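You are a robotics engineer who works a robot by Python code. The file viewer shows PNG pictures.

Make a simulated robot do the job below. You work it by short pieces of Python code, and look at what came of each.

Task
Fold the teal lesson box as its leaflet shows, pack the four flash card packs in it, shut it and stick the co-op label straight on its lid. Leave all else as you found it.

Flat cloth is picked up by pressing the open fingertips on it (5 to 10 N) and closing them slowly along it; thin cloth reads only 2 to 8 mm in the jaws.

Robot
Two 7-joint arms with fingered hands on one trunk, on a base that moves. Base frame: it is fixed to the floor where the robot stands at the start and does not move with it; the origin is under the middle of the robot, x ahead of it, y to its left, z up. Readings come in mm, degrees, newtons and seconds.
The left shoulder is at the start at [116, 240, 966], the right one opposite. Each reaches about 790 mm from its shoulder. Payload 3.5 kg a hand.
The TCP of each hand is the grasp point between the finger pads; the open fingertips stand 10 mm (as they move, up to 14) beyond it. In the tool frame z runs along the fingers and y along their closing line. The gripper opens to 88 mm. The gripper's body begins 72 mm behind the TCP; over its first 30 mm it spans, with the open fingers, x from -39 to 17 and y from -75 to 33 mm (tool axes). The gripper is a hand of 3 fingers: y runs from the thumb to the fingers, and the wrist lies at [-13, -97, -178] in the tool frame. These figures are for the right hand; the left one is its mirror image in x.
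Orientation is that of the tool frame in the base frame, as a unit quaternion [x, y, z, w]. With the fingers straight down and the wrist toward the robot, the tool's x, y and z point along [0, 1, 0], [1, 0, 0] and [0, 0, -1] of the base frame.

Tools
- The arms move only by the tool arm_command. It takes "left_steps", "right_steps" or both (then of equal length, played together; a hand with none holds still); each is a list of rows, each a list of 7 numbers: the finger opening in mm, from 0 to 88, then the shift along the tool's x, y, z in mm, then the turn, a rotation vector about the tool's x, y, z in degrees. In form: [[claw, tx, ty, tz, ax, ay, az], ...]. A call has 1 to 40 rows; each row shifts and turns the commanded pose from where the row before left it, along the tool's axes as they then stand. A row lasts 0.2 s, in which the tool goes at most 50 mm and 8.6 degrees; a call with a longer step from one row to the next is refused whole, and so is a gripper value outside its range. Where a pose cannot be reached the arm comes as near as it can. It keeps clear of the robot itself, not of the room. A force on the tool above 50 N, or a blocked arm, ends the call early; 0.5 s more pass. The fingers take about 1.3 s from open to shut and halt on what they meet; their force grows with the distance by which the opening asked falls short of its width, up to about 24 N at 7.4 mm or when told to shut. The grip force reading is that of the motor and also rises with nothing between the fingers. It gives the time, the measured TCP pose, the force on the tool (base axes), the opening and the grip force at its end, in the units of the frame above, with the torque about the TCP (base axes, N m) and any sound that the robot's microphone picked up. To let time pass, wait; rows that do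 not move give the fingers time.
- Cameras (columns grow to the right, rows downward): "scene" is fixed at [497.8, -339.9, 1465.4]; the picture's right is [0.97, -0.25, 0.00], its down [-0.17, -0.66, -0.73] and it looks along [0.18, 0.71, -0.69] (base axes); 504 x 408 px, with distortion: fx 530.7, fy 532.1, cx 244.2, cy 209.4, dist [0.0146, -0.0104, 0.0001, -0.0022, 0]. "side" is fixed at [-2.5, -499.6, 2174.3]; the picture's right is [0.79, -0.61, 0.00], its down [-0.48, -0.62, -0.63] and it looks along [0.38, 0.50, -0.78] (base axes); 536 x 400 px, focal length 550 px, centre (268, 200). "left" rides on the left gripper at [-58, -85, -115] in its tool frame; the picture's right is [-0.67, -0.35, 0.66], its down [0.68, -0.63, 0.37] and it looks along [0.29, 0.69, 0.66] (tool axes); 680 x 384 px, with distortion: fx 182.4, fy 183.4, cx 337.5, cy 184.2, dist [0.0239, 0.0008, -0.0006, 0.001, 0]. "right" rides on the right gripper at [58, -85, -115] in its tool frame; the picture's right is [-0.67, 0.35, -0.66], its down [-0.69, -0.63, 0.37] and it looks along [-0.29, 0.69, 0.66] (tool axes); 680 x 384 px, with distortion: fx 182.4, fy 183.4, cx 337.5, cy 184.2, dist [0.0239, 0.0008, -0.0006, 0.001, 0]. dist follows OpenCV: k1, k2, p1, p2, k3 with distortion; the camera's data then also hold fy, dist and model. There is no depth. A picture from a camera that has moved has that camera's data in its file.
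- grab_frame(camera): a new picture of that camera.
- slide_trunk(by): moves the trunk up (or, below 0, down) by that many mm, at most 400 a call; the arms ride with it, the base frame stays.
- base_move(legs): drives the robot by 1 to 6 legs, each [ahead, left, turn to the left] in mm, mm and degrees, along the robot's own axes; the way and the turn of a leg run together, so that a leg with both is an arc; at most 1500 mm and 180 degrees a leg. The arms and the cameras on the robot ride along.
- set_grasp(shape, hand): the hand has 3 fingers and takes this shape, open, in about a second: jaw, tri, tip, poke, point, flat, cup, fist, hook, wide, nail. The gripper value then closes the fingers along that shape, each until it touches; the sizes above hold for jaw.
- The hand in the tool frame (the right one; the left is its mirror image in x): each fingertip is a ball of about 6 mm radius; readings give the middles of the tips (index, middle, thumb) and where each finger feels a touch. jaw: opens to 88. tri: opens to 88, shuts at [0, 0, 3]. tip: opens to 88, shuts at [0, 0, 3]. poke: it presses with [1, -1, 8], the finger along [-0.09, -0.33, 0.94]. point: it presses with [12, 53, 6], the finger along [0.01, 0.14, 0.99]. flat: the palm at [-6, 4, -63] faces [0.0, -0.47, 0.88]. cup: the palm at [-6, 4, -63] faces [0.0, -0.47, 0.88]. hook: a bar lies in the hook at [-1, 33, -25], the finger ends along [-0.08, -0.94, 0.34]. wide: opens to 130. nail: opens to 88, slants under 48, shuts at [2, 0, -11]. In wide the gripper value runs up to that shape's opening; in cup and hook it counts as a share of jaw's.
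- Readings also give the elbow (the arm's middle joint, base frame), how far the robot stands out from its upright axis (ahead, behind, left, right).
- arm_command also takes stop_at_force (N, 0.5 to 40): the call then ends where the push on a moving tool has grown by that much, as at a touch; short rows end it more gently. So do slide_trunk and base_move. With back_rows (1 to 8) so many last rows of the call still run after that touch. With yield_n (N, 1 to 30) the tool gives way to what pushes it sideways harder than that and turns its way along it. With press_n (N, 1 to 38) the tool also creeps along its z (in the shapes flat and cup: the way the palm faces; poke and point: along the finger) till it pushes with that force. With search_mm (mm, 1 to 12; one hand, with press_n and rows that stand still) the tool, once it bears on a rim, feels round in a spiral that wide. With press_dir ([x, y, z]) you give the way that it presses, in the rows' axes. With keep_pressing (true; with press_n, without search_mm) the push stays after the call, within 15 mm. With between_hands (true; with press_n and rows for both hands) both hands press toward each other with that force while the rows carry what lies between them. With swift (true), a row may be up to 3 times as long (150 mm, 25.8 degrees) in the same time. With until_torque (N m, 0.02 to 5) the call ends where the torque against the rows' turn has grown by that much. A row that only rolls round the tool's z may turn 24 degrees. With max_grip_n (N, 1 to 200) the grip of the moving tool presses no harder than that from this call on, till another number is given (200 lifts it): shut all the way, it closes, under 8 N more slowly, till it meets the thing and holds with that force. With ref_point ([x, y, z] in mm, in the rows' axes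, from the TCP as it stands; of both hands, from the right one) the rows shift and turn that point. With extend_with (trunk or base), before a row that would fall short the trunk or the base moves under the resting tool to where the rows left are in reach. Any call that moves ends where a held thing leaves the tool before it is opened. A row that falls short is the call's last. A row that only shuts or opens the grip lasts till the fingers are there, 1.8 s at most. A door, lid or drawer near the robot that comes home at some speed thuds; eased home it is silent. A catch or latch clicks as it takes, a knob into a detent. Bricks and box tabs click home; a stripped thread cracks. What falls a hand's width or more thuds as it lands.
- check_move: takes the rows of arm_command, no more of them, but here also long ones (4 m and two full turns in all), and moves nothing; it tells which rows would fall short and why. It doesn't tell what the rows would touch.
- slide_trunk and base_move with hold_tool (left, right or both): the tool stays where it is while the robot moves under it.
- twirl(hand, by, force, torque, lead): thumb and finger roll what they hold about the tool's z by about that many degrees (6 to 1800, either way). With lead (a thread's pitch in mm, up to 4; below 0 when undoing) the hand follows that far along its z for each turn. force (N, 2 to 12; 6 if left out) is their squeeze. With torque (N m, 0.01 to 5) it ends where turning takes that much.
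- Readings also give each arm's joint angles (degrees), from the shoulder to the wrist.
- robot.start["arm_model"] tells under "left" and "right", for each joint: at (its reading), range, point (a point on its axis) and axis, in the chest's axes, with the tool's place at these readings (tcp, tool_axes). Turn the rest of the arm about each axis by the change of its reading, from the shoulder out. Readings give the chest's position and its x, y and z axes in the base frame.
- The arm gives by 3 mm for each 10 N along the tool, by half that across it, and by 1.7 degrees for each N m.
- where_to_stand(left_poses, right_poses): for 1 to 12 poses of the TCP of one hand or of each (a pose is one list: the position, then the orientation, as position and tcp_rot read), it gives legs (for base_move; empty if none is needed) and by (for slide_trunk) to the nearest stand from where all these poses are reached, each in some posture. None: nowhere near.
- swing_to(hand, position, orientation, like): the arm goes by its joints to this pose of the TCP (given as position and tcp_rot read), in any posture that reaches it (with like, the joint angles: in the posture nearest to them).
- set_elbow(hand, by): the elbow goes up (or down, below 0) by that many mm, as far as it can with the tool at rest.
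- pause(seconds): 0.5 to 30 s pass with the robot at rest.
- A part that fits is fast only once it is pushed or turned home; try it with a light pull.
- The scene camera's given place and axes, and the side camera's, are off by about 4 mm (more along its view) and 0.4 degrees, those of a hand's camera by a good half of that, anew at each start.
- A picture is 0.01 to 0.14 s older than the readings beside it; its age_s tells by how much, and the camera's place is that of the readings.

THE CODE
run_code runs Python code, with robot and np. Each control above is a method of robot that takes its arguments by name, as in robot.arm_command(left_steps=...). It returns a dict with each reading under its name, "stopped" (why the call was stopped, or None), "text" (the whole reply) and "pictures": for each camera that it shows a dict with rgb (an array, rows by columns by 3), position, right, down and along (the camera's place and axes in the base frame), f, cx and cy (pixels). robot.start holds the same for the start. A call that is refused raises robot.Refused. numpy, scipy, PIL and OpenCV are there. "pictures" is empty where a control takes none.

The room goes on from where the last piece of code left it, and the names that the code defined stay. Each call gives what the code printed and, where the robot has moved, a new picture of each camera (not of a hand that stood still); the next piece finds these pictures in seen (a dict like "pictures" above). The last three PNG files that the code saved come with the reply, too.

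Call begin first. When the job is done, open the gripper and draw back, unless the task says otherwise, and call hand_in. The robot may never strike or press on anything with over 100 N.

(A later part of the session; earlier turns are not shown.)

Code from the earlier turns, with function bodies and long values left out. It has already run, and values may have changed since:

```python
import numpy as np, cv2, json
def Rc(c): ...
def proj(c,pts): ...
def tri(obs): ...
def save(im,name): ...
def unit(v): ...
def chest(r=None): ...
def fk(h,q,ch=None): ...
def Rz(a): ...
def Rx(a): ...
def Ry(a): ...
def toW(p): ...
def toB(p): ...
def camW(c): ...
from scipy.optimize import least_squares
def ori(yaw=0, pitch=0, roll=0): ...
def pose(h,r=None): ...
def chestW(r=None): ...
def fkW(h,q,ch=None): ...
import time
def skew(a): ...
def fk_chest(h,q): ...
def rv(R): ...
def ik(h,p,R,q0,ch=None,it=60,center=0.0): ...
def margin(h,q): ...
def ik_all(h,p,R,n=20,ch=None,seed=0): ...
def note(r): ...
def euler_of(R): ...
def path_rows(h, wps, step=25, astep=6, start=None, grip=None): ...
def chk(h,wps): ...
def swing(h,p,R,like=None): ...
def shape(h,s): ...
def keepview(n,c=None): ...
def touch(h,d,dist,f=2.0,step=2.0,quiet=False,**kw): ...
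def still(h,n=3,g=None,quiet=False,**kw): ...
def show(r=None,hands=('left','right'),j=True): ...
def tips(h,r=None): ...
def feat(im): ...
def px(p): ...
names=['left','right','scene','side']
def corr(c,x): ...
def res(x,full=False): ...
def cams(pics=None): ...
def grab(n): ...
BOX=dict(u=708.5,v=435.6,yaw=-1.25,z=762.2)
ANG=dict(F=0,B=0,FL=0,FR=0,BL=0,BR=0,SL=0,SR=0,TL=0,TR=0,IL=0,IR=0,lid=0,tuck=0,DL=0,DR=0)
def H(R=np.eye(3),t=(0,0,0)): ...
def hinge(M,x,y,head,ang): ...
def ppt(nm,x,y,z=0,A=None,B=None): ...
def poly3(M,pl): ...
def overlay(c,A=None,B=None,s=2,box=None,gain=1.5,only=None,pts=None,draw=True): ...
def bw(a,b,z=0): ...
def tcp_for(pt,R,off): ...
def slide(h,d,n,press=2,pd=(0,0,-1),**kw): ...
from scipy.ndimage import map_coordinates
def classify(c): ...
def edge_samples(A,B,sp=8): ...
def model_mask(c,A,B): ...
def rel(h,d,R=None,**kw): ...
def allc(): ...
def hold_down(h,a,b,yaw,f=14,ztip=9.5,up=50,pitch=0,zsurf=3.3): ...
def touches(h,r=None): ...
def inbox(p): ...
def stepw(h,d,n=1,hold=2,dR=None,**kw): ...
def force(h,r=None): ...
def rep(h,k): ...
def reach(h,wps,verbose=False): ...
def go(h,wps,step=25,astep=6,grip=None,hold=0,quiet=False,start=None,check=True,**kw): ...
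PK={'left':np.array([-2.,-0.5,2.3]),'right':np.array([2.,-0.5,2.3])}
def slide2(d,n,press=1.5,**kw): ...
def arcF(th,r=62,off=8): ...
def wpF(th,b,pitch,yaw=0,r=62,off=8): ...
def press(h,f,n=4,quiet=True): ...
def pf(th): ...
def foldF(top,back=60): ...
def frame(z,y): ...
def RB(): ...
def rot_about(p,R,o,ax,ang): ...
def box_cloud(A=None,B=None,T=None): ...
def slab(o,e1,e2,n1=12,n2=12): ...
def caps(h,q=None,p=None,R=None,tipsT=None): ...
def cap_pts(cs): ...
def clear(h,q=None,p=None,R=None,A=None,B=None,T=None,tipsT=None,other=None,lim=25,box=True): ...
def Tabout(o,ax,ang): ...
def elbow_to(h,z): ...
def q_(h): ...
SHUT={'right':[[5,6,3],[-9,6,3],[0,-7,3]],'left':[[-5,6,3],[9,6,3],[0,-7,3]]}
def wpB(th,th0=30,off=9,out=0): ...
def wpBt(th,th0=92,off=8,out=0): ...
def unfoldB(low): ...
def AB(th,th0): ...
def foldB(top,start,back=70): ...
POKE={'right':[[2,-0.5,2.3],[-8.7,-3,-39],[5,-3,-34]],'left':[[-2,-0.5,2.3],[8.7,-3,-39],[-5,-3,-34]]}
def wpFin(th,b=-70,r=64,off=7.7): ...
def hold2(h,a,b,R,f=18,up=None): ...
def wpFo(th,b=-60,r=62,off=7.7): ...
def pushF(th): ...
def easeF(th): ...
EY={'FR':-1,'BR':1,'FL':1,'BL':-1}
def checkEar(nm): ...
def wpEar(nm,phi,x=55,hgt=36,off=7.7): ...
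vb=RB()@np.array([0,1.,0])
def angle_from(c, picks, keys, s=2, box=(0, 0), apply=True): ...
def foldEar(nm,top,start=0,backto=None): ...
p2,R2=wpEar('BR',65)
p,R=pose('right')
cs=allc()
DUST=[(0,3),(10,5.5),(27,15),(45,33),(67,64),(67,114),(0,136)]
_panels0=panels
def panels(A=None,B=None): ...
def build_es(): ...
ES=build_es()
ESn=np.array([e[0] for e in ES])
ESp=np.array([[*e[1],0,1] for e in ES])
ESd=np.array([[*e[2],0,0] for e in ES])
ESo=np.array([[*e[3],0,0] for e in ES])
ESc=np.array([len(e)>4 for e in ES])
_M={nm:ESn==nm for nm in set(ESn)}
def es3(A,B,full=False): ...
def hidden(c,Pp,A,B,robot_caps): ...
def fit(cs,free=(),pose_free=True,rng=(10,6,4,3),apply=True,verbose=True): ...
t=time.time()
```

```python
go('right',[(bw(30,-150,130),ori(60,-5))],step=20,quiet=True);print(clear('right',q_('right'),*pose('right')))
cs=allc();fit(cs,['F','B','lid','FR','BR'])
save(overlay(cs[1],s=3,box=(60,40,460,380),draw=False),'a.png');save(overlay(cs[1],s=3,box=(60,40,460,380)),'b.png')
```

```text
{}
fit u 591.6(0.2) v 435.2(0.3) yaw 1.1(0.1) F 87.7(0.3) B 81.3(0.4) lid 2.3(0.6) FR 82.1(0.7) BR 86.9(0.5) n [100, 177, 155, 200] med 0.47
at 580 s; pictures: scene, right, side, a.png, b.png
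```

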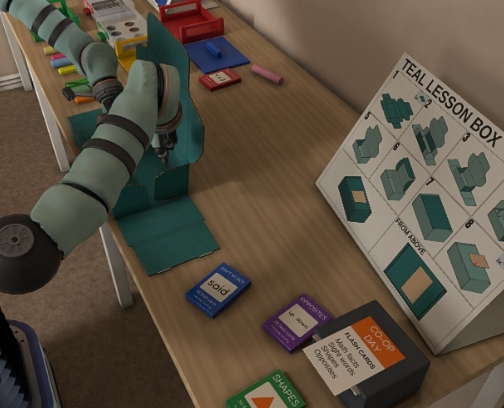

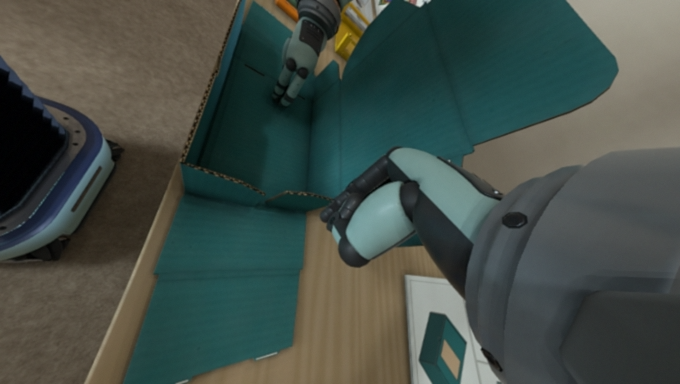

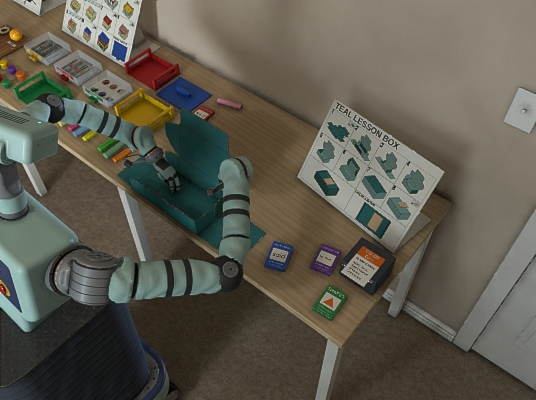

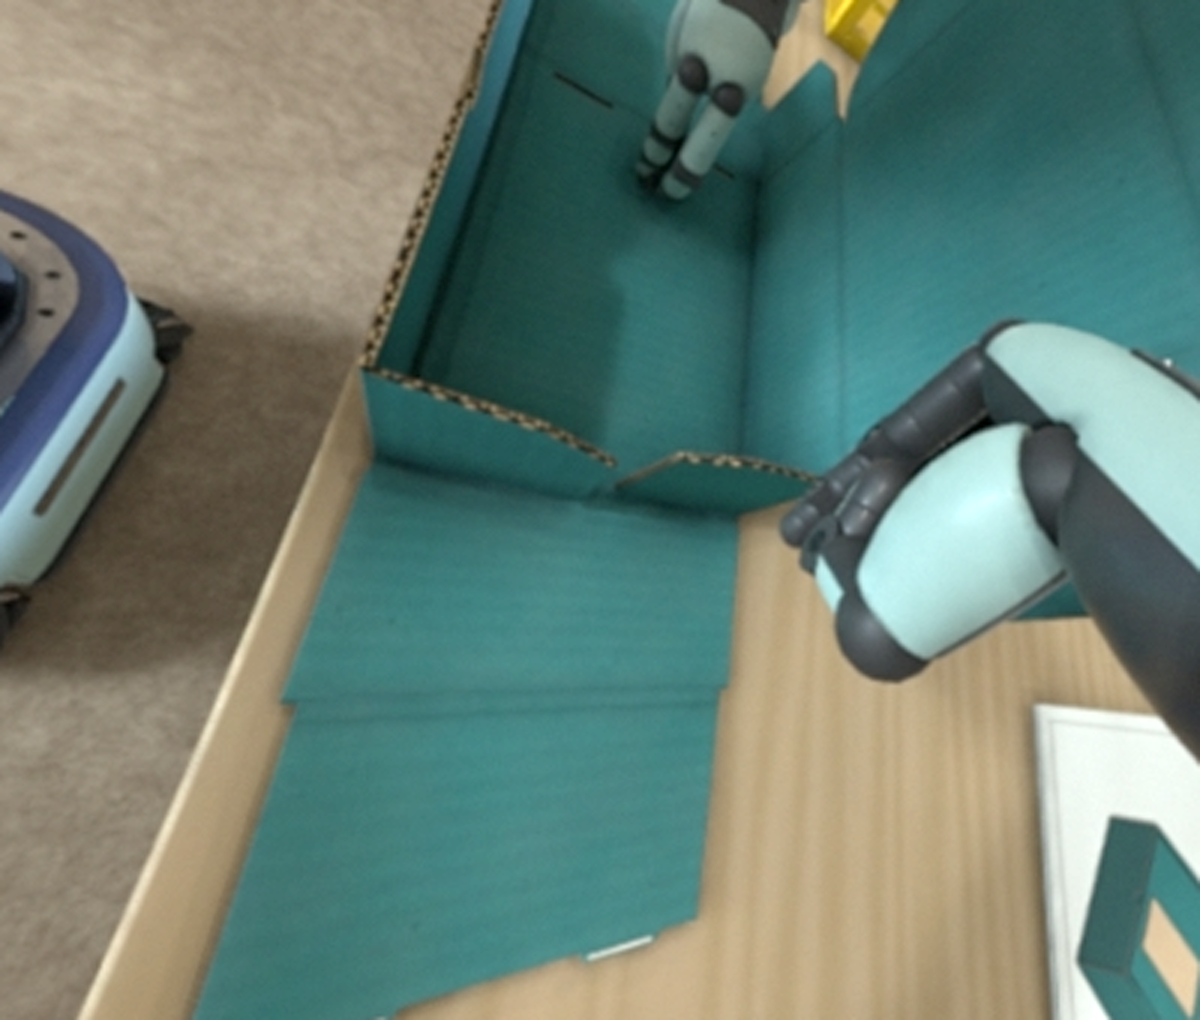

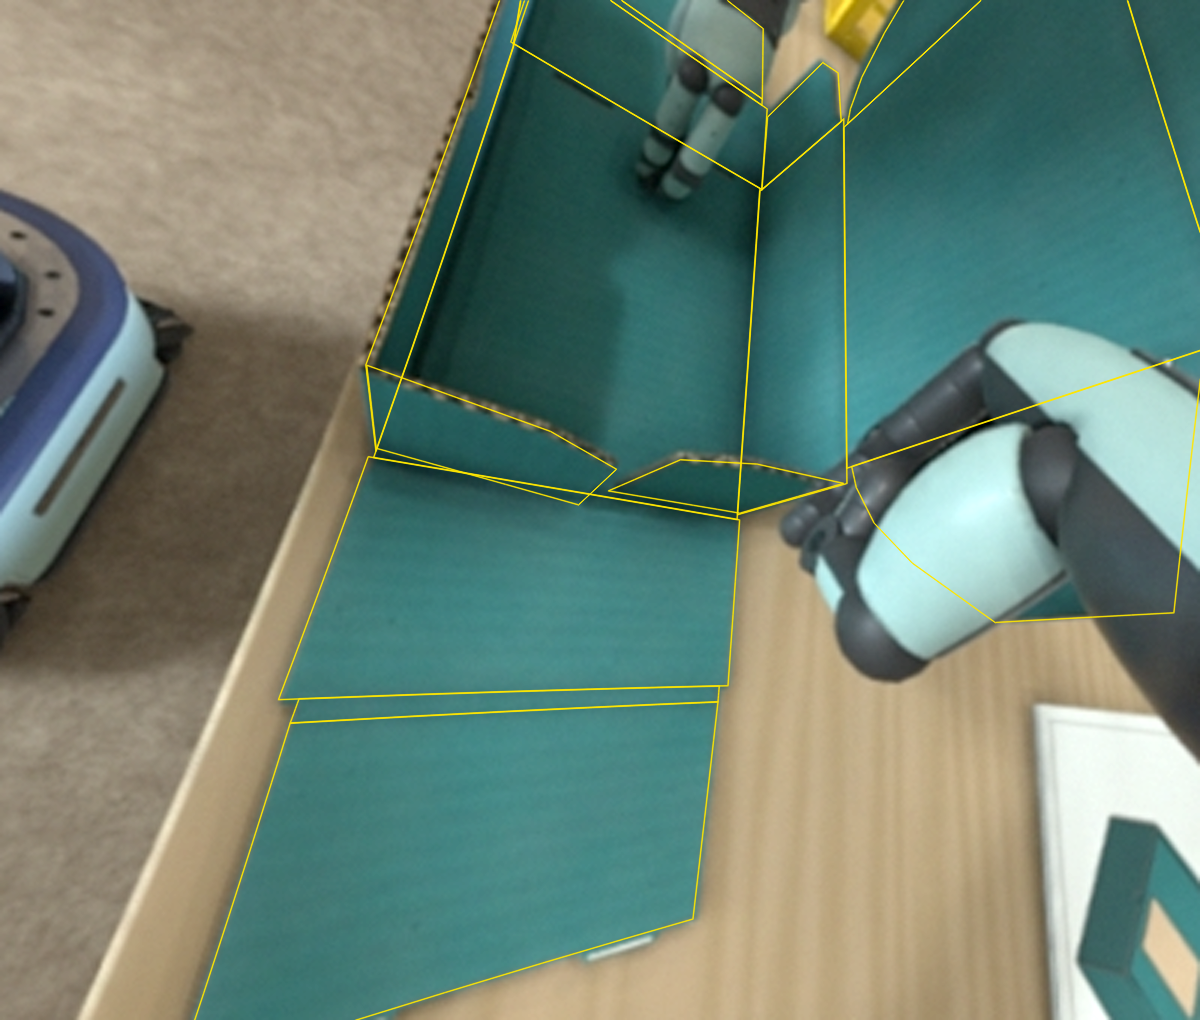

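```python
def foldEar(nm,top,start=0,backto=70):
    h='right' if nm[1]=='R' else 'left'
    go(h,[wpEar(nm,t) for t in list(np.arange(start,top,15))+[top]],step=7,hold=3,quiet=True);print(nm,force(h),[None if x is None else inbox(x) for x in touches(h)])
    go(h,[wpEar(nm,t) for t in np.linspace(top-12,backto,4)],step=8,hold=1,quiet=True)
def wpEar(nm,phi,x=55,hgt=36,off=7.7):
    h='right' if nm[1]=='R' else 'left';s=1 if h=='right' else -1
    g=np.radians(np.interp(phi,[0,40,110,135],[32,25,-5,-14]) if nm[0]=='F' else np.interp(phi,[0,60,135],[-6,0,4]))
    R=RB()@frame((np.sin(g),np.cos(g)*s,-0.38),(np.cos(g),-np.sin(g)*s,0))
    return tcp_for(ppt(nm,x,EY[nm]*hgt,-off,{nm:phi}),R,PK[h]),R
for nm in('FR','BR'): print(clear('right',None,*wpEar(nm,134),A={nm:134},tipsT=POKE['right']))
p2,R2=wpEar('BR',65)
go('right',[(bw(10,-200,130),R2),(p2-vb*40+[0,0,15],R2),(p2,R2)],step=20,quiet=True)
foldEar('BR',130,75)
p,R=pose('right');p2,R2=wpEar('FR',65)
go('right',[(p-vb*25,R),(p2-vb*25,R2),(p2,R2)],step=15,quiet=True)
foldEar('FR',134,75)
p,R=pose('right');go('right',[(p-vb*45+[0,0,25],R),(bw(0,-190,130),ori(70,20)),(bw(30,-150,130),ori(60,-5))],step=20,quiet=True)
ANG.update(FR=89,BR=90);cs=allc();fit(cs,['F','B','lid','FR','BR'])
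save(overlay(cs[1],s=3,box=(60,40,460,380)),'b.png')
```

```text
{'palm': ('BR', 3), 'fing': ('BR', -8), 'thumb': ('FR', 5)}
{'palm': ('DR', 23), 'fing': ('BR', 1), 'thumb': ('FR', -1)}
BR [-0.2 -1.   0. ] [array([ 34.5, -75.8,  41.6]), None, None]
FR [ 0.1 -0.9 -0.2] [array([-33.1, -77. ,  37.7]), None, None]
fit u 591.6(0.3) v 433.8(0.3) yaw 1.2(0.1) F 87.3(0.3) B 79.0(0.5) lid 1.8(0.7) FR 89.4(0.7) BR 92.8(0.5) n [100, 178, 151, 194] med 0.51
at 604 s; pictures: scene, side, b.png
```

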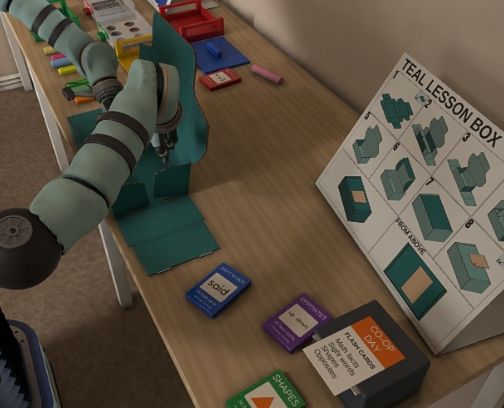

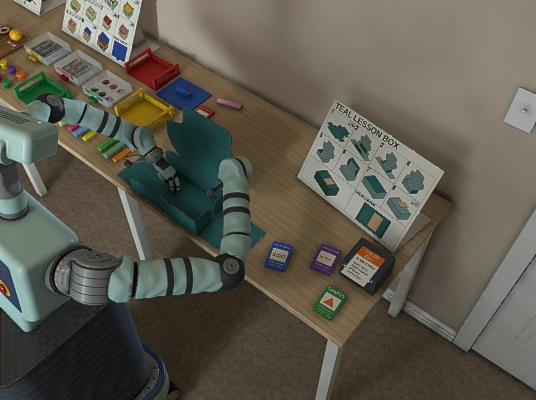

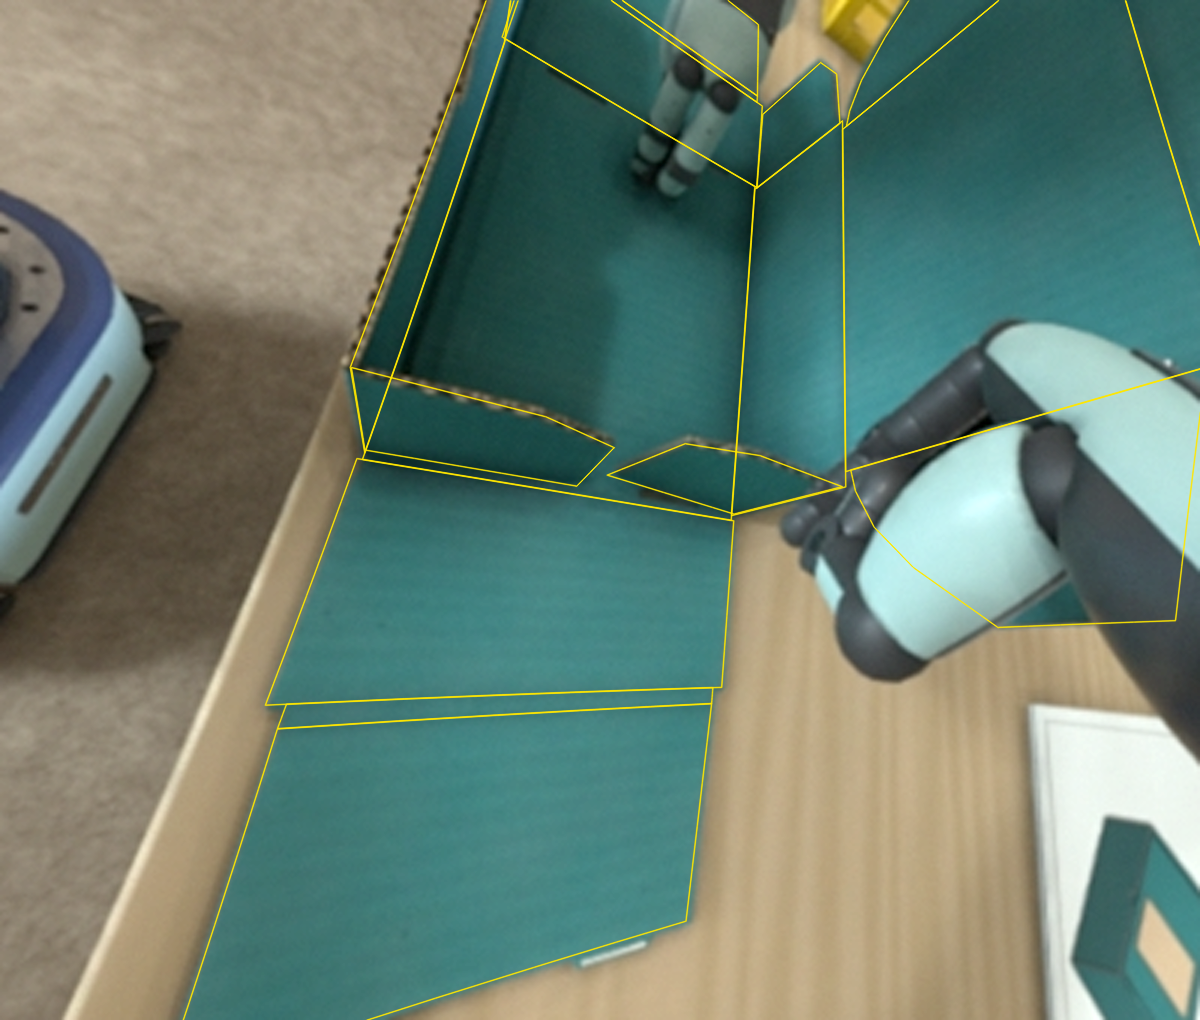

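```python
p,R=pose('left');go('left',[(p+[0,0,20],R),(bw(0,130,70),R),(bw(-10,250,140),ori(-85,35))],step=20,quiet=True)
shape('left','poke');shape('right','jaw')
RHR=ori(90+BOX['yaw'],3)
q,e=ik('right',bw(0,-40,11),RHR,q_('right'));print(clear('right',q,bw(0,-40,11),RHR,tipsT=SHUT['right']))
go('right',[(bw(0,-80,140),RHR,0)],quiet=True)
hold2('right',0,-40,RHR,16,110)
cs=allc();fit(cs,['F','B','FL','BL'])
checkEar('BL');checkEar('FL')
```

```text
[[-0.5, 1.3, 2.5], [7.7, -2.6, -37.5], [-10.8, 0.6, -33.4]] 0.1
[[3.8, 49.2, 1.8], [-8.0, 43.5, 4.3], [0.7, -47.4, 2.0]] 79.3
{'fing': ('base', 0), 'fing_table': 2, 'thumb': ('base', -2), 'thumb_table': 1}
R [591.5 397.7 767.3] ypr [91.2  3.6 -0.1] F [-1.7  2.5 10.8] w 0.2 g 23.9 q [ 58  30 -42  72 108 -81 -34]
  | right_touch: [[4.5, -3.9, 1.8], -, -]
fit u 590.4(0.2) v 435.5(0.3) yaw 1.2(0.1) F 86.0(0.2) B 79.1(0.1) FL 0.5(0.5) BL 0.4(0.9) n [90, 108, 188, 248] med 0.45
BL -15 [  73.   45. -100.   50.   25.   48.  113.] 0 {'fore': ('markers', 18), 'wrist': ('markers', 7), 'flange': ('markers', 9), 'fing': ('BL', 15), 'thumb': ('BL', 1)}
BL 0 [ 72.  49. -97.  56.  25.  44. 112.] 0 {'fore': ('markers', 21), 'wrist': ('markers', 9), 'flange': ('markers', 10), 'fing': ('BL', 1), 'thumb': ('BL', 9)}
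BL 30 [ 67.  56. -90.  72.  32.  32. 106.] 0 {'wrist': ('markers', 14), 'flange': ('markers', 17), 'fing': ('BL', 1), 'thumb': ('BL', 13)}
BL 60 [ 60.  59. -80.  83.  42.  20.  97.] 0 {'wrist': ('markers', 22), 'fing': ('BL', 1), 'thumb': ('BL', 18)}
BL 90 [ 53.  56. -69.  89.  49.   9.  90.] 0 {'fing': ('BL', 1)}
BL 122 [ 47.  49. -59.  89.  52.  -0.  85.] 0 {'wrist': ('FL', 16), 'flange': ('FL', 19), 'fing': ('BL', 1)}
FL -15 [ 29.  63. -68. 125. 120.  60. -18.] 0 {'fing': ('FL', 10)}
FL 0 [ 32.  64. -69. 123. 121.  59. -16.] 0 {'fing': ('FL', -2), 'thumb': ('FL', 20)}
FL 30 [ 38.  65. -71. 118. 125.  49.  -9.] 0 {'fing': ('FL', 1)}
FL 60 [ 45.  64. -72. 110. 123.  32.   4.] 0 {'fing': ('FL', 1)}
FL 90 [ 41.  58. -61. 100. 108.   7.  25.] 0 {'fing': ('FL', 1), 'thumb': ('FL', 22)}
FL 122 [ 32.  43. -37.  92. 115. -28.  19.] 0 {'fing': ('FL', 1), 'thumb': ('FL', 10)}
at 619 s; pictures: scene, right, left, side
```

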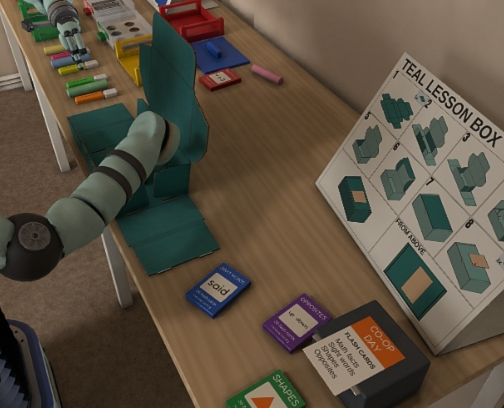

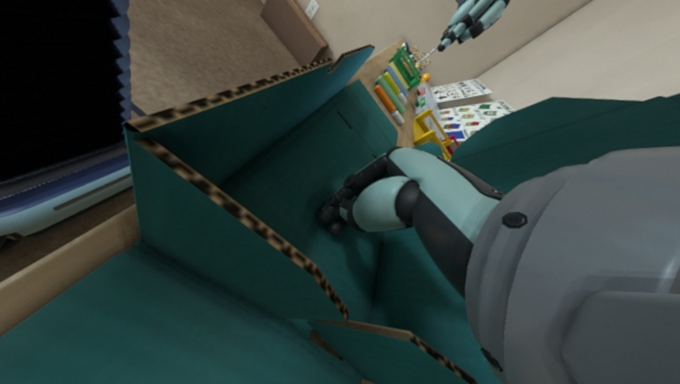

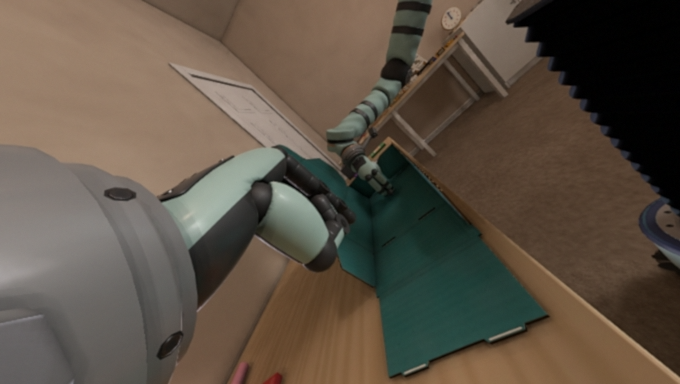

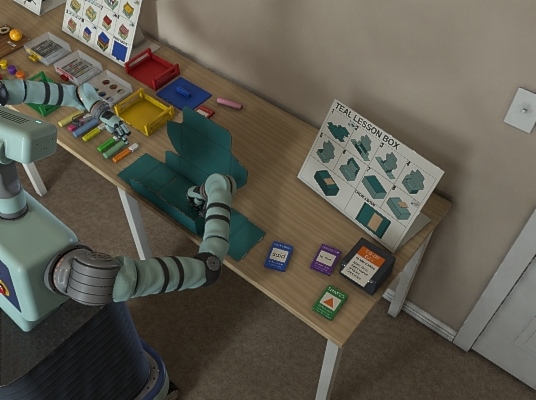

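```python
def wpEar(nm,phi,x=55,hgt=40,off=7.7):
    h='right' if nm[1]=='R' else 'left';s=1 if h=='right' else -1
    g=np.radians(np.interp(phi,[0,40,110,135],[32,25,-3,-10]) if nm[0]=='F' else np.interp(phi,[0,60,135],[-6,0,4]))
    R=RB()@frame((np.sin(g),np.cos(g)*s,-0.55),(np.cos(g),-np.sin(g)*s,0))
    return tcp_for(ppt(nm,x,EY[nm]*hgt,-off,{nm:phi}),R,PK[h]),R
pS=np.array([560,760,1060.]);RS=ori(-70,35)
go('left',[(pS,RS)],quiet=True)
q,e=ik('left',pS,RS,[30,50,-10,110,130,-70,0]);print(q,e,q_('left'))
swing('left',pS,RS,q)
checkEar('BL');checkEar('FL')
```

```text
[ 39.   63.3   6.8  88.3 150.6 -93.9 -22.3] 0.00040609038024467034 [ 92.8  98.4 -89.3  91.8 -18.   67.1  70.8]
L [ 560.3  760.2 1060.5] ypr [-70.1  35.    0.1] F [0.7 0.1 0. ] w 0.1 g 0.0 q [ 109   98 -110   92  -13   67   66]
  | right_touch: [[4.6, -3.8, 2.0], -, -]
BL -15 [  80.   48. -111.   57.   35.   40.  108.] 0 {'fing': ('BL', 14), 'thumb': ('BL', 0)}
BL 0 [  79.   51. -106.   63.   33.   36.  108.] 0 {'fing': ('BL', 0), 'thumb': ('BL', 7)}
BL 30 [ 74.  58. -97.  77.  40.  24. 101.] 0 {'fing': ('BL', 0), 'thumb': ('BL', 12)}
BL 60 [ 64.  61. -82.  88.  51.  10.  91.] 0 {'fing': ('BL', 0), 'thumb': ('BL', 16)}
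BL 90 [ 52.  57. -64.  93.  56.  -4.  84.] 0 {'fing': ('BL', 0), 'thumb': ('BL', 25)}
BL 122 [ 45.  48. -52.  93.  53. -16.  85.] 0 {'palm': ('DL', 23), 'fing': ('BL', 0)}
FL -15 [  62.   66. -103.  129.  123.   80.  -16.] 0 {'fing': ('FL', 10)}
FL 0 [ 60.  67. -99. 127. 126.  75. -16.] 0 {'fing': ('FL', -3), 'thumb': ('FL', 18)}
FL 30 [ 63.  68. -97. 122. 130.  62. -10.] 0 {'fing': ('FL', 1), 'thumb': ('FL', 25)}
FL 60 [ 66.  67. -97. 114. 131.  44.  -1.] 0 {'fing': ('FL', 1)}
FL 90 [ 67.  64. -94. 106. 124.  26.  13.] 0 {'fing': ('FL', 1), 'thumb': ('FL', 18)}
FL 122 [ 59.  60. -79. 100. 106.   5.  31.] 0 {'fing': ('FL', 1), 'thumb': ('FL', 6)}
at 623 s; pictures: scene, left, side
```

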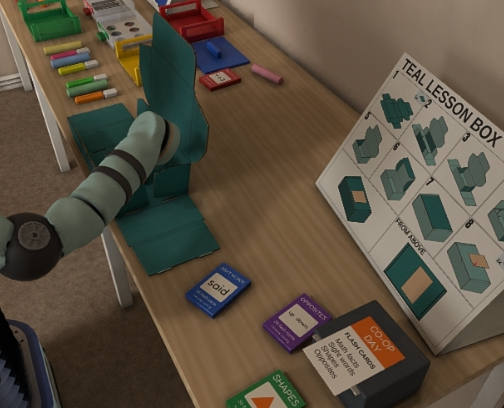

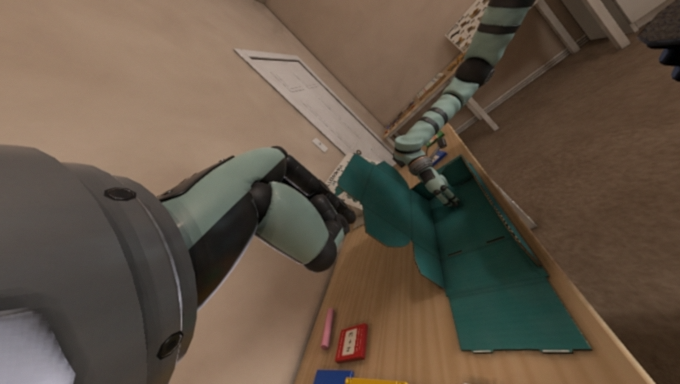

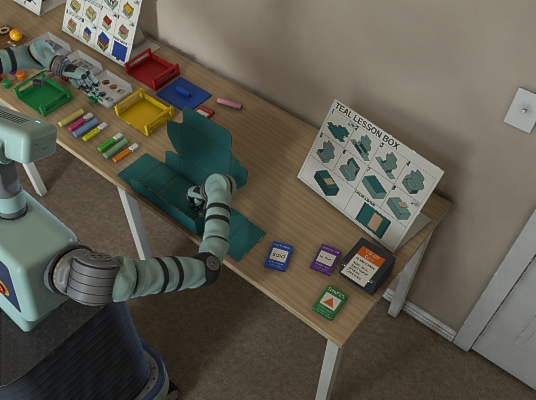

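```python
pS=np.array([540,720,1060.]);RS=ori(-35,10)
go('left',[(pS,RS)],quiet=True)
q,e=ik('left',pS,RS,[50,50,-15,110,110,-100,40]);print(q,e,q_('left'))
swing('left',pS,RS,q)
checkEar('BL');checkEar('FL')
```

```text
[  44.6   66.7    2.7  116.9  112.2 -100.5   39.8] 0.019754444402308523 [ 153.1   99.7 -138.5  119.6  -81.6   38.6  173.3]
L [ 541.   719.9 1060.2] ypr [-34.9  10.   -0. ] F [ 0.2 -0.   0.1] w 0.1 g 0.1 q [ 44  73   0 118 112 -93  38]
  | right_touch: [[4.5, -5.5, 2.0], -, -]
BL -15 [ 44.  24.  -4.  58. 103. -64.  18.] 0 {'fing': ('BL', 14), 'thumb': ('BL', 0)}
BL 0 [ 41.  24.  -3.  63. 102. -65.  21.] 0 {'fing': ('BL', 0), 'thumb': ('BL', 7)}
BL 30 [ 34.  25.  -4.  77.  95. -61.  29.] 0 {'fing': ('BL', 0), 'thumb': ('BL', 12)}
BL 60 [ 28.  25.  -6.  88.  87. -57.  38.] 0 {'fing': ('BL', 0), 'thumb': ('BL', 16)}
BL 90 [ 27.  23.  -9.  93.  78. -54.  45.] 0 {'fing': ('BL', 0), 'thumb': ('BL', 25)}
BL 122 [ 28.  19. -11.  93.  70. -52.  50.] 0 {'palm': ('DL', 23), 'fing': ('BL', 0)}
FL -15 [ -8.  11. -10. 128.  24. -47.  80.] 0 {'fing': ('FL', 10)}
FL 0 [ -5.  12.  -9. 126.  25. -48.  82.] 0 {'fing': ('FL', -3), 'thumb': ('FL', 18)}
FL 30 [  2.  19. -10. 121.  33. -47.  81.] 0 {'fing': ('FL', 1), 'thumb': ('FL', 25)}
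FL 60 [ 11.  28. -14. 113.  46. -43.  75.] 0 {'fing': ('FL', 1)}
FL 90 [ 21.  38. -24. 105.  63. -36.  64.] 0 {'fing': ('FL', 1), 'thumb': ('FL', 18)}
FL 122 [ 31.  43. -34. 100.  84. -32.  47.] 0 {'fing': ('FL', 1), 'thumb': ('FL', 6)}
at 628 s; pictures: scene, left, side
```

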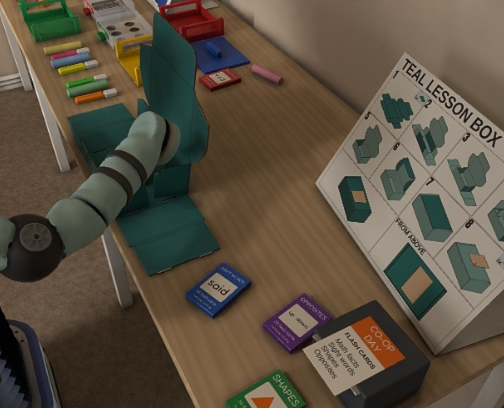

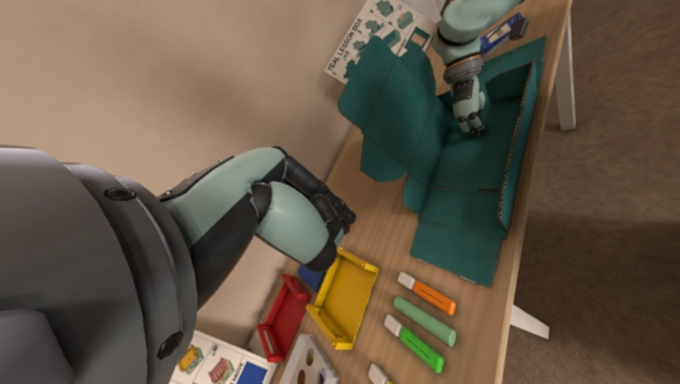

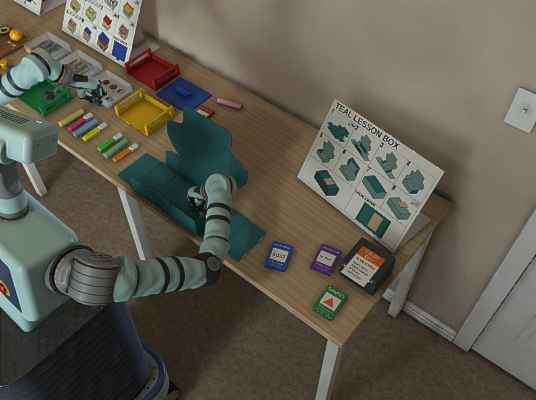

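```python
p,R=wpEar('BL',-16)
go('left',[(bw(40,240,150),R),(p+vb*35+[0,0,30],R),(p,R)],step=20,quiet=True);print(clear('left',q_('left'),*pose('left')))
foldEar('BL',125,0)
p,R=pose('left');p2,R2=wpEar('FL',-20)
go('left',[(p+vb*75+[0,0,25],R),(bw(-108,215,60),R2),(p2,R2)],step=15,quiet=True)
foldEar('FL',130,0)
p,R=pose('left');go('left',[(p+vb*45+[0,0,25],R),(bw(0,190,130),ori(-70,20)),(bw(30,150,130),ori(-60,-5))],step=20,quiet=True)
ANG.update(FL=88,BL=88);cs=allc();fit(cs,['F','B','lid','FL','BL','FR','BR'])
save(overlay(cs[0],s=3,box=(220,40,620,380)),'b.png')
```

```text
{'fing': ('BL', 15), 'thumb': ('BL', -2)}
BL [-0.8  0.7  0.4] [array([39.6, 80.7, 46.3]), None, None]
FL [0.3 1.1 0.2] [array([-32.2,  77. ,  43.2]), None, None]
fit u 590.8(0.2) v 434.3(0.2) yaw 1.1(0.1) F 87.7(0.2) B 79.0(0.4) lid 1.5(0.5) FL 86.8(0.7) BL 89.6(0.5) FR 90.3(0.6) BR 93.8(0.3) n [178, 106, 194, 231] med 0.51
at 661 s; pictures: scene, left, side, b.png
```

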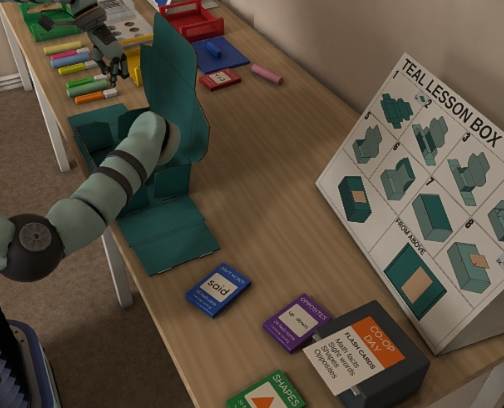

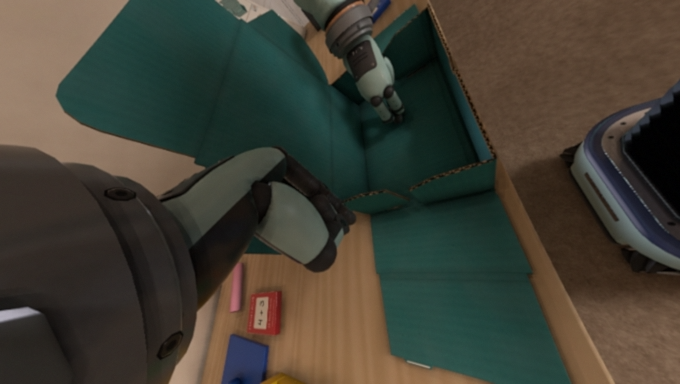

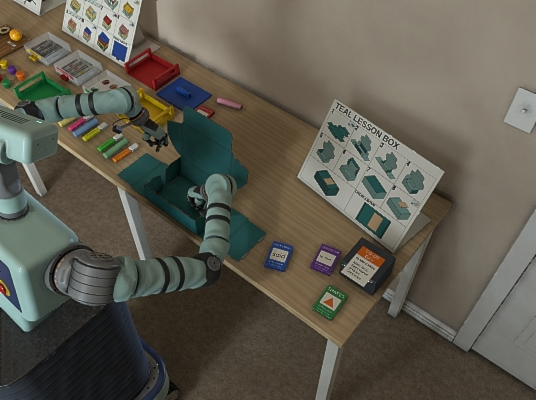

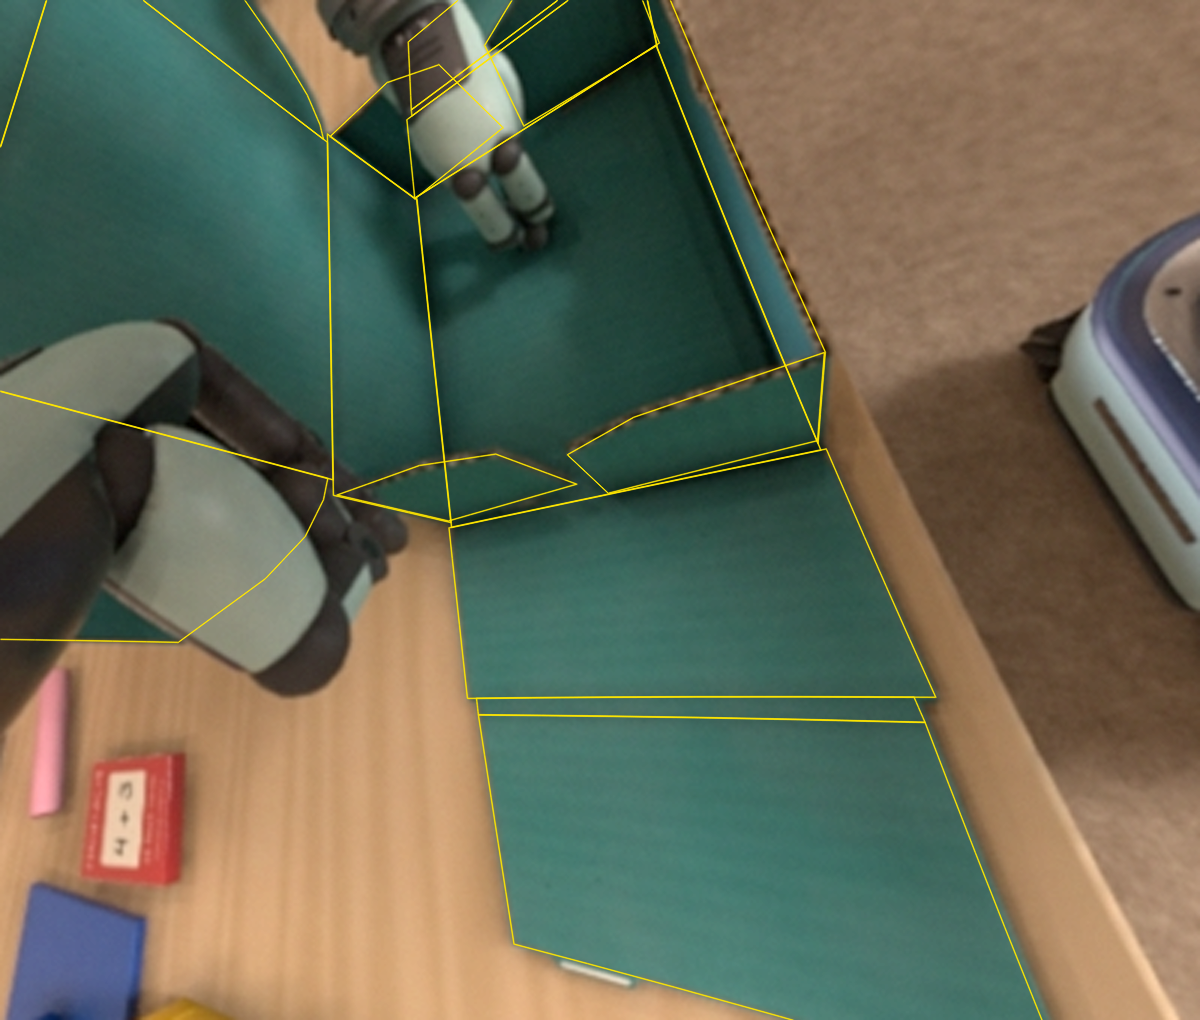

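```python
p2,R2=wpEar('FL',65)
go('left',[(bw(-10,200,130),R2),(p2+vb*40+[0,0,15],R2),(p2,R2)],step=20,quiet=True)
foldEar('FL',133.5,75)
RD=RB()@frame((0.05,-1,-0.35),(1,0,0))
def wpDL(th,lid=0,off=8,out=0): return (tcp_for(ppt('DL',48+out,-92,-off,dict(B=th,lid=lid)),RD,PK['left']),RD)
p,R=pose('left');pa,_=wpDL(70,0,8,50)
print(clear('left',None,*wpDL(70),tipsT=POKE['left']),clear('left',None,*wpDL(91,10),A=dict(B=91,lid=10),tipsT=POKE['left'],other=caps('right',q_('right'),*pose('right'))),clear('right',q_('right'),*pose('right'),A=dict(B=91,lid=8)))
go('left',[(p+vb*60+[0,0,25],R),(bw(20,240,150),RD),(pa,RD),wpDL(70)],step=20,quiet=True)
go('left',[wpDL(80),wpDL(90,5)],step=5,hold=4,quiet=True);print(force('left'),force('right'))
ANG.update(B=90,lid=4);cs=allc();fit(cs,['B','lid','DL'])
go('left',[wpDL(84),wpDL(74),(pa,RD)],step=4,quiet=True)
ANG.update(B=86,lid=1,DL=0);cs=allc();fit(cs,['F','B','lid','FL','BL','FR','BR'])
```

```text
FL [ 0.9  0.7 -0.1] [array([-32.8,  77.4,  44.7]), None, None]
{'thumb': ('DL', -4)} {'fing': ('DL', 1), 'thumb': ('DL', 4)} {'fore': ('DR', 2), 'wrist': ('DR', 0), 'flange': ('DR', 11), 'cam': ('FR', 22), 'fing': ('base', -1), 'fing_table': 2, 'thumb': ('base', 2), 'thumb_table': 5}
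[0.4 1.3 0.4] [-0.4  0.8 15.9]
fit u 590.7(0.3) v 434.3(0.2) yaw 1.2(0.1) B 90.6(0.4) lid 4.8(0.5) DL 9.9(0.5) n [114, 74, 178, 208] med 0.52
fit u 591.3(0.3) v 433.8(0.3) yaw 1.2(0.1) F 84.6(0.3) B 87.6(0.5) lid 0.6(0.7) FL 105.8(4.0) BL 84.8(1.7) FR 90.3(0.7) BR 94.6(0.6) n [36, 98, 188, 238] med 0.43
at 686 s; pictures: scene, left, side
```

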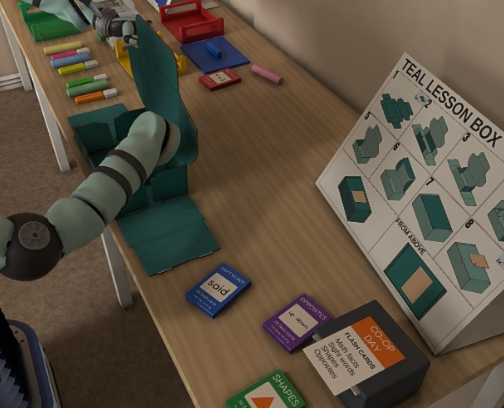

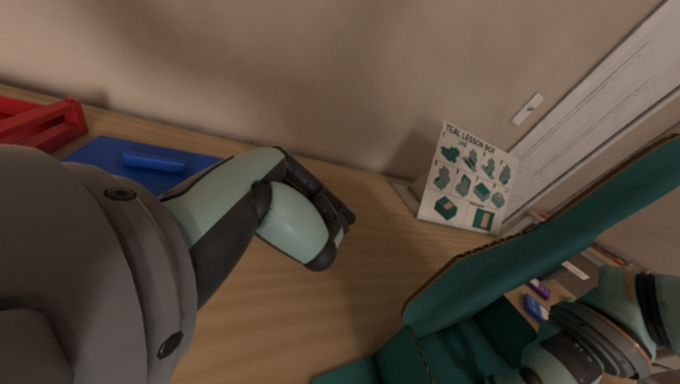

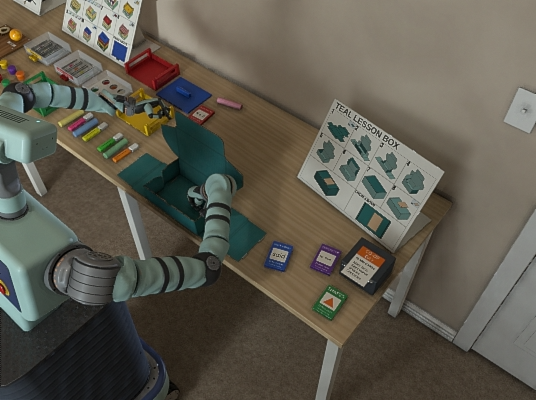

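```python
ANG.update(FL=90,BL=90)
go('left',[(bw(60,260,120),ori(-40,30))],quiet=True)
p,R=pose('right');go('right',[(p+[-12,0,15],R),(p+[-20,0,125],R),(bw(-20,-230,130),ori(40,18))],step=20,quiet=True)
shape('right','poke')
cs=allc();fit(cs,['F','B','FL','BL','FR','BR'])
for h,s in[('left',1),('right',-1)]:
    R=ori(-15*s,18);p=tcp_for(bw(86,232*s,6),R,PK[h]);q,e=ik(h,p,R,q_(h));print(np.round(q),e,clear(h,q,p,R))
for h,s in[('left',1),('right',-1)]:
    R=ori(-15*s,18)
    go(h,[(tcp_for(bw(86,232*s,70),R,PK[h]),R),(tcp_for(bw(86,232*s,13),R,PK[h]),R)],quiet=True)
    touch(h,(0,0,-1),14,1.5,1.0,quiet=True);print(inbox(tips(h)[0]),clear(h,q_(h),*pose(h)))
r=slide2((-56,0,0),18,1.5);show()
for h in('left','right'): rel(h,(4,0,90),quiet=True)
BOX['u']-=45
cs=allc();fit(cs,['F','B'],rng=(14,10,6,4,3))
```

```text
[[1.7, 2.7, 2.3], [-6.8, -3.4, -38.3], [11.3, 0.9, -30.1]] 0.2
fit u 591.8(0.1) v 433.5(0.3) yaw 0.8(0.0) F 85.4(0.2) B 87.4(0.1) FL 91.4(1.3) BL 78.9(0.5) FR 40.0(2.7) BR 98.2(1.4) n [117, 216, 190, 251] med 0.41
[ 62.  59. -74.  90.  24. -34.  83.] 0.0006794457719695693 {'fing': ('IL', 10), 'fing_table': 0, 'thumb': ('IL', 12)}
[ 35.  38. -22.  86.  45. -49.  28.] 0.0022812201513992773 {'fing': ('IR', 13), 'fing_table': 1, 'thumb': ('IR', 13)}
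[ 85.1 233.6   4.3] {'fing': ('IL', 9), 'fing_table': -2, 'thumb': ('IL', 11), 'thumb_table': 14}
[  87.1 -230.1    4. ] {'fing': ('IR', 10), 'fing_table': -2, 'thumb': ('IR', 11), 'thumb_table': 14}
L [618.9 668.5 768. ] ypr [-15.4  18.4   0.1] F [1.  0.4 2.2] w 0.1 g 0.1 q [ 58  66 -75 105  16 -42  95]
R [624.4 201.8 767.8] ypr [15.1 17.8 -0.2] F [ 0.2 -0.1  0.3] w 0.2 g 0.1 q [ 26  42 -21 101  41 -53  36]
  | left_touch: [[-2.9, 2.2, 9.5], -, -]
  | right_touch: [[2.8, -4.4, 5.4], -, -]
fit u 546.5(0.2) v 432.7(0.3) yaw 0.3(0.1) F 83.6(0.6) B 84.4(0.1) n [42, 67, 153, 237] med 0.43
at 712 s; pictures: scene, right, left, side
```

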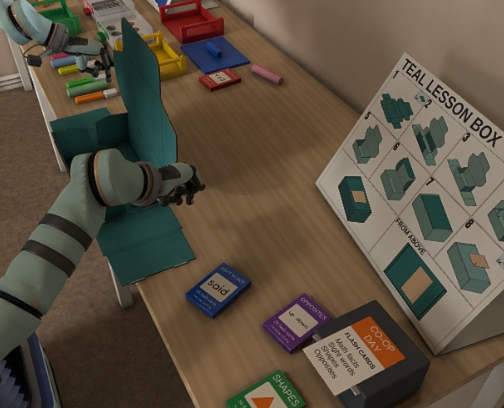

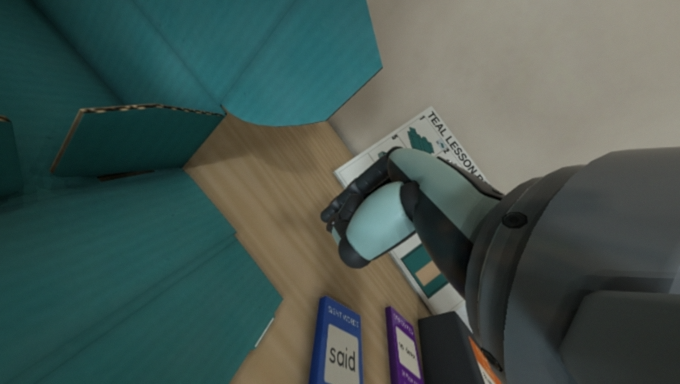

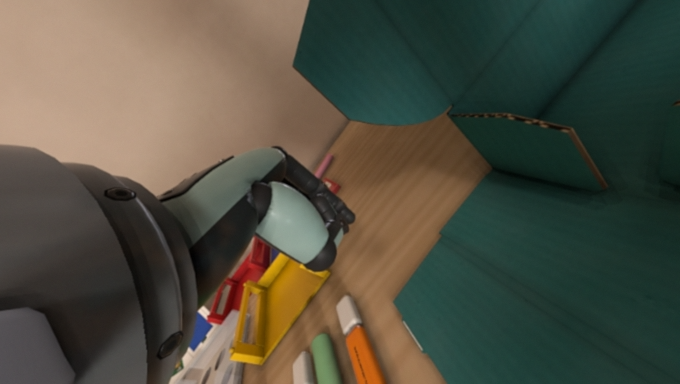

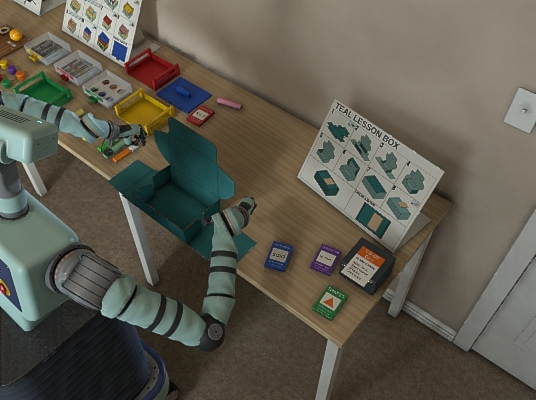

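```python
ANG.update(FL=90,BL=90,FR=90,BR=93)
def lookboth():
    go('left',[(bw(25,160,135),ori(-60,-5))],step=20,quiet=True);go('right',[(bw(25,-160,135),ori(60,-5))],step=20,quiet=True)
print(clear('right',None,bw(25,-160,135),ori(60,-5)))
lookboth()
cs=allc();fit(cs,['F','B','FL','BL','FR','BR'],rng=(6,4,3))
save(overlay(cs[0],s=3,box=(220,40,620,380)),'a.png');save(overlay(cs[1],s=3,box=(60,40,460,380)),'b.png')
```

```text
{}
fit u 547.8(0.1) v 434.4(0.3) yaw 0.4(0.0) F 85.8(0.2) B 84.6(0.1) FL 92.2(0.8) BL 80.9(0.5) FR 89.2(0.6) BR 92.3(0.7) n [174, 183, 159, 194] med 0.57
at 717 s; pictures: scene, right, left, side, a.png, b.png
```

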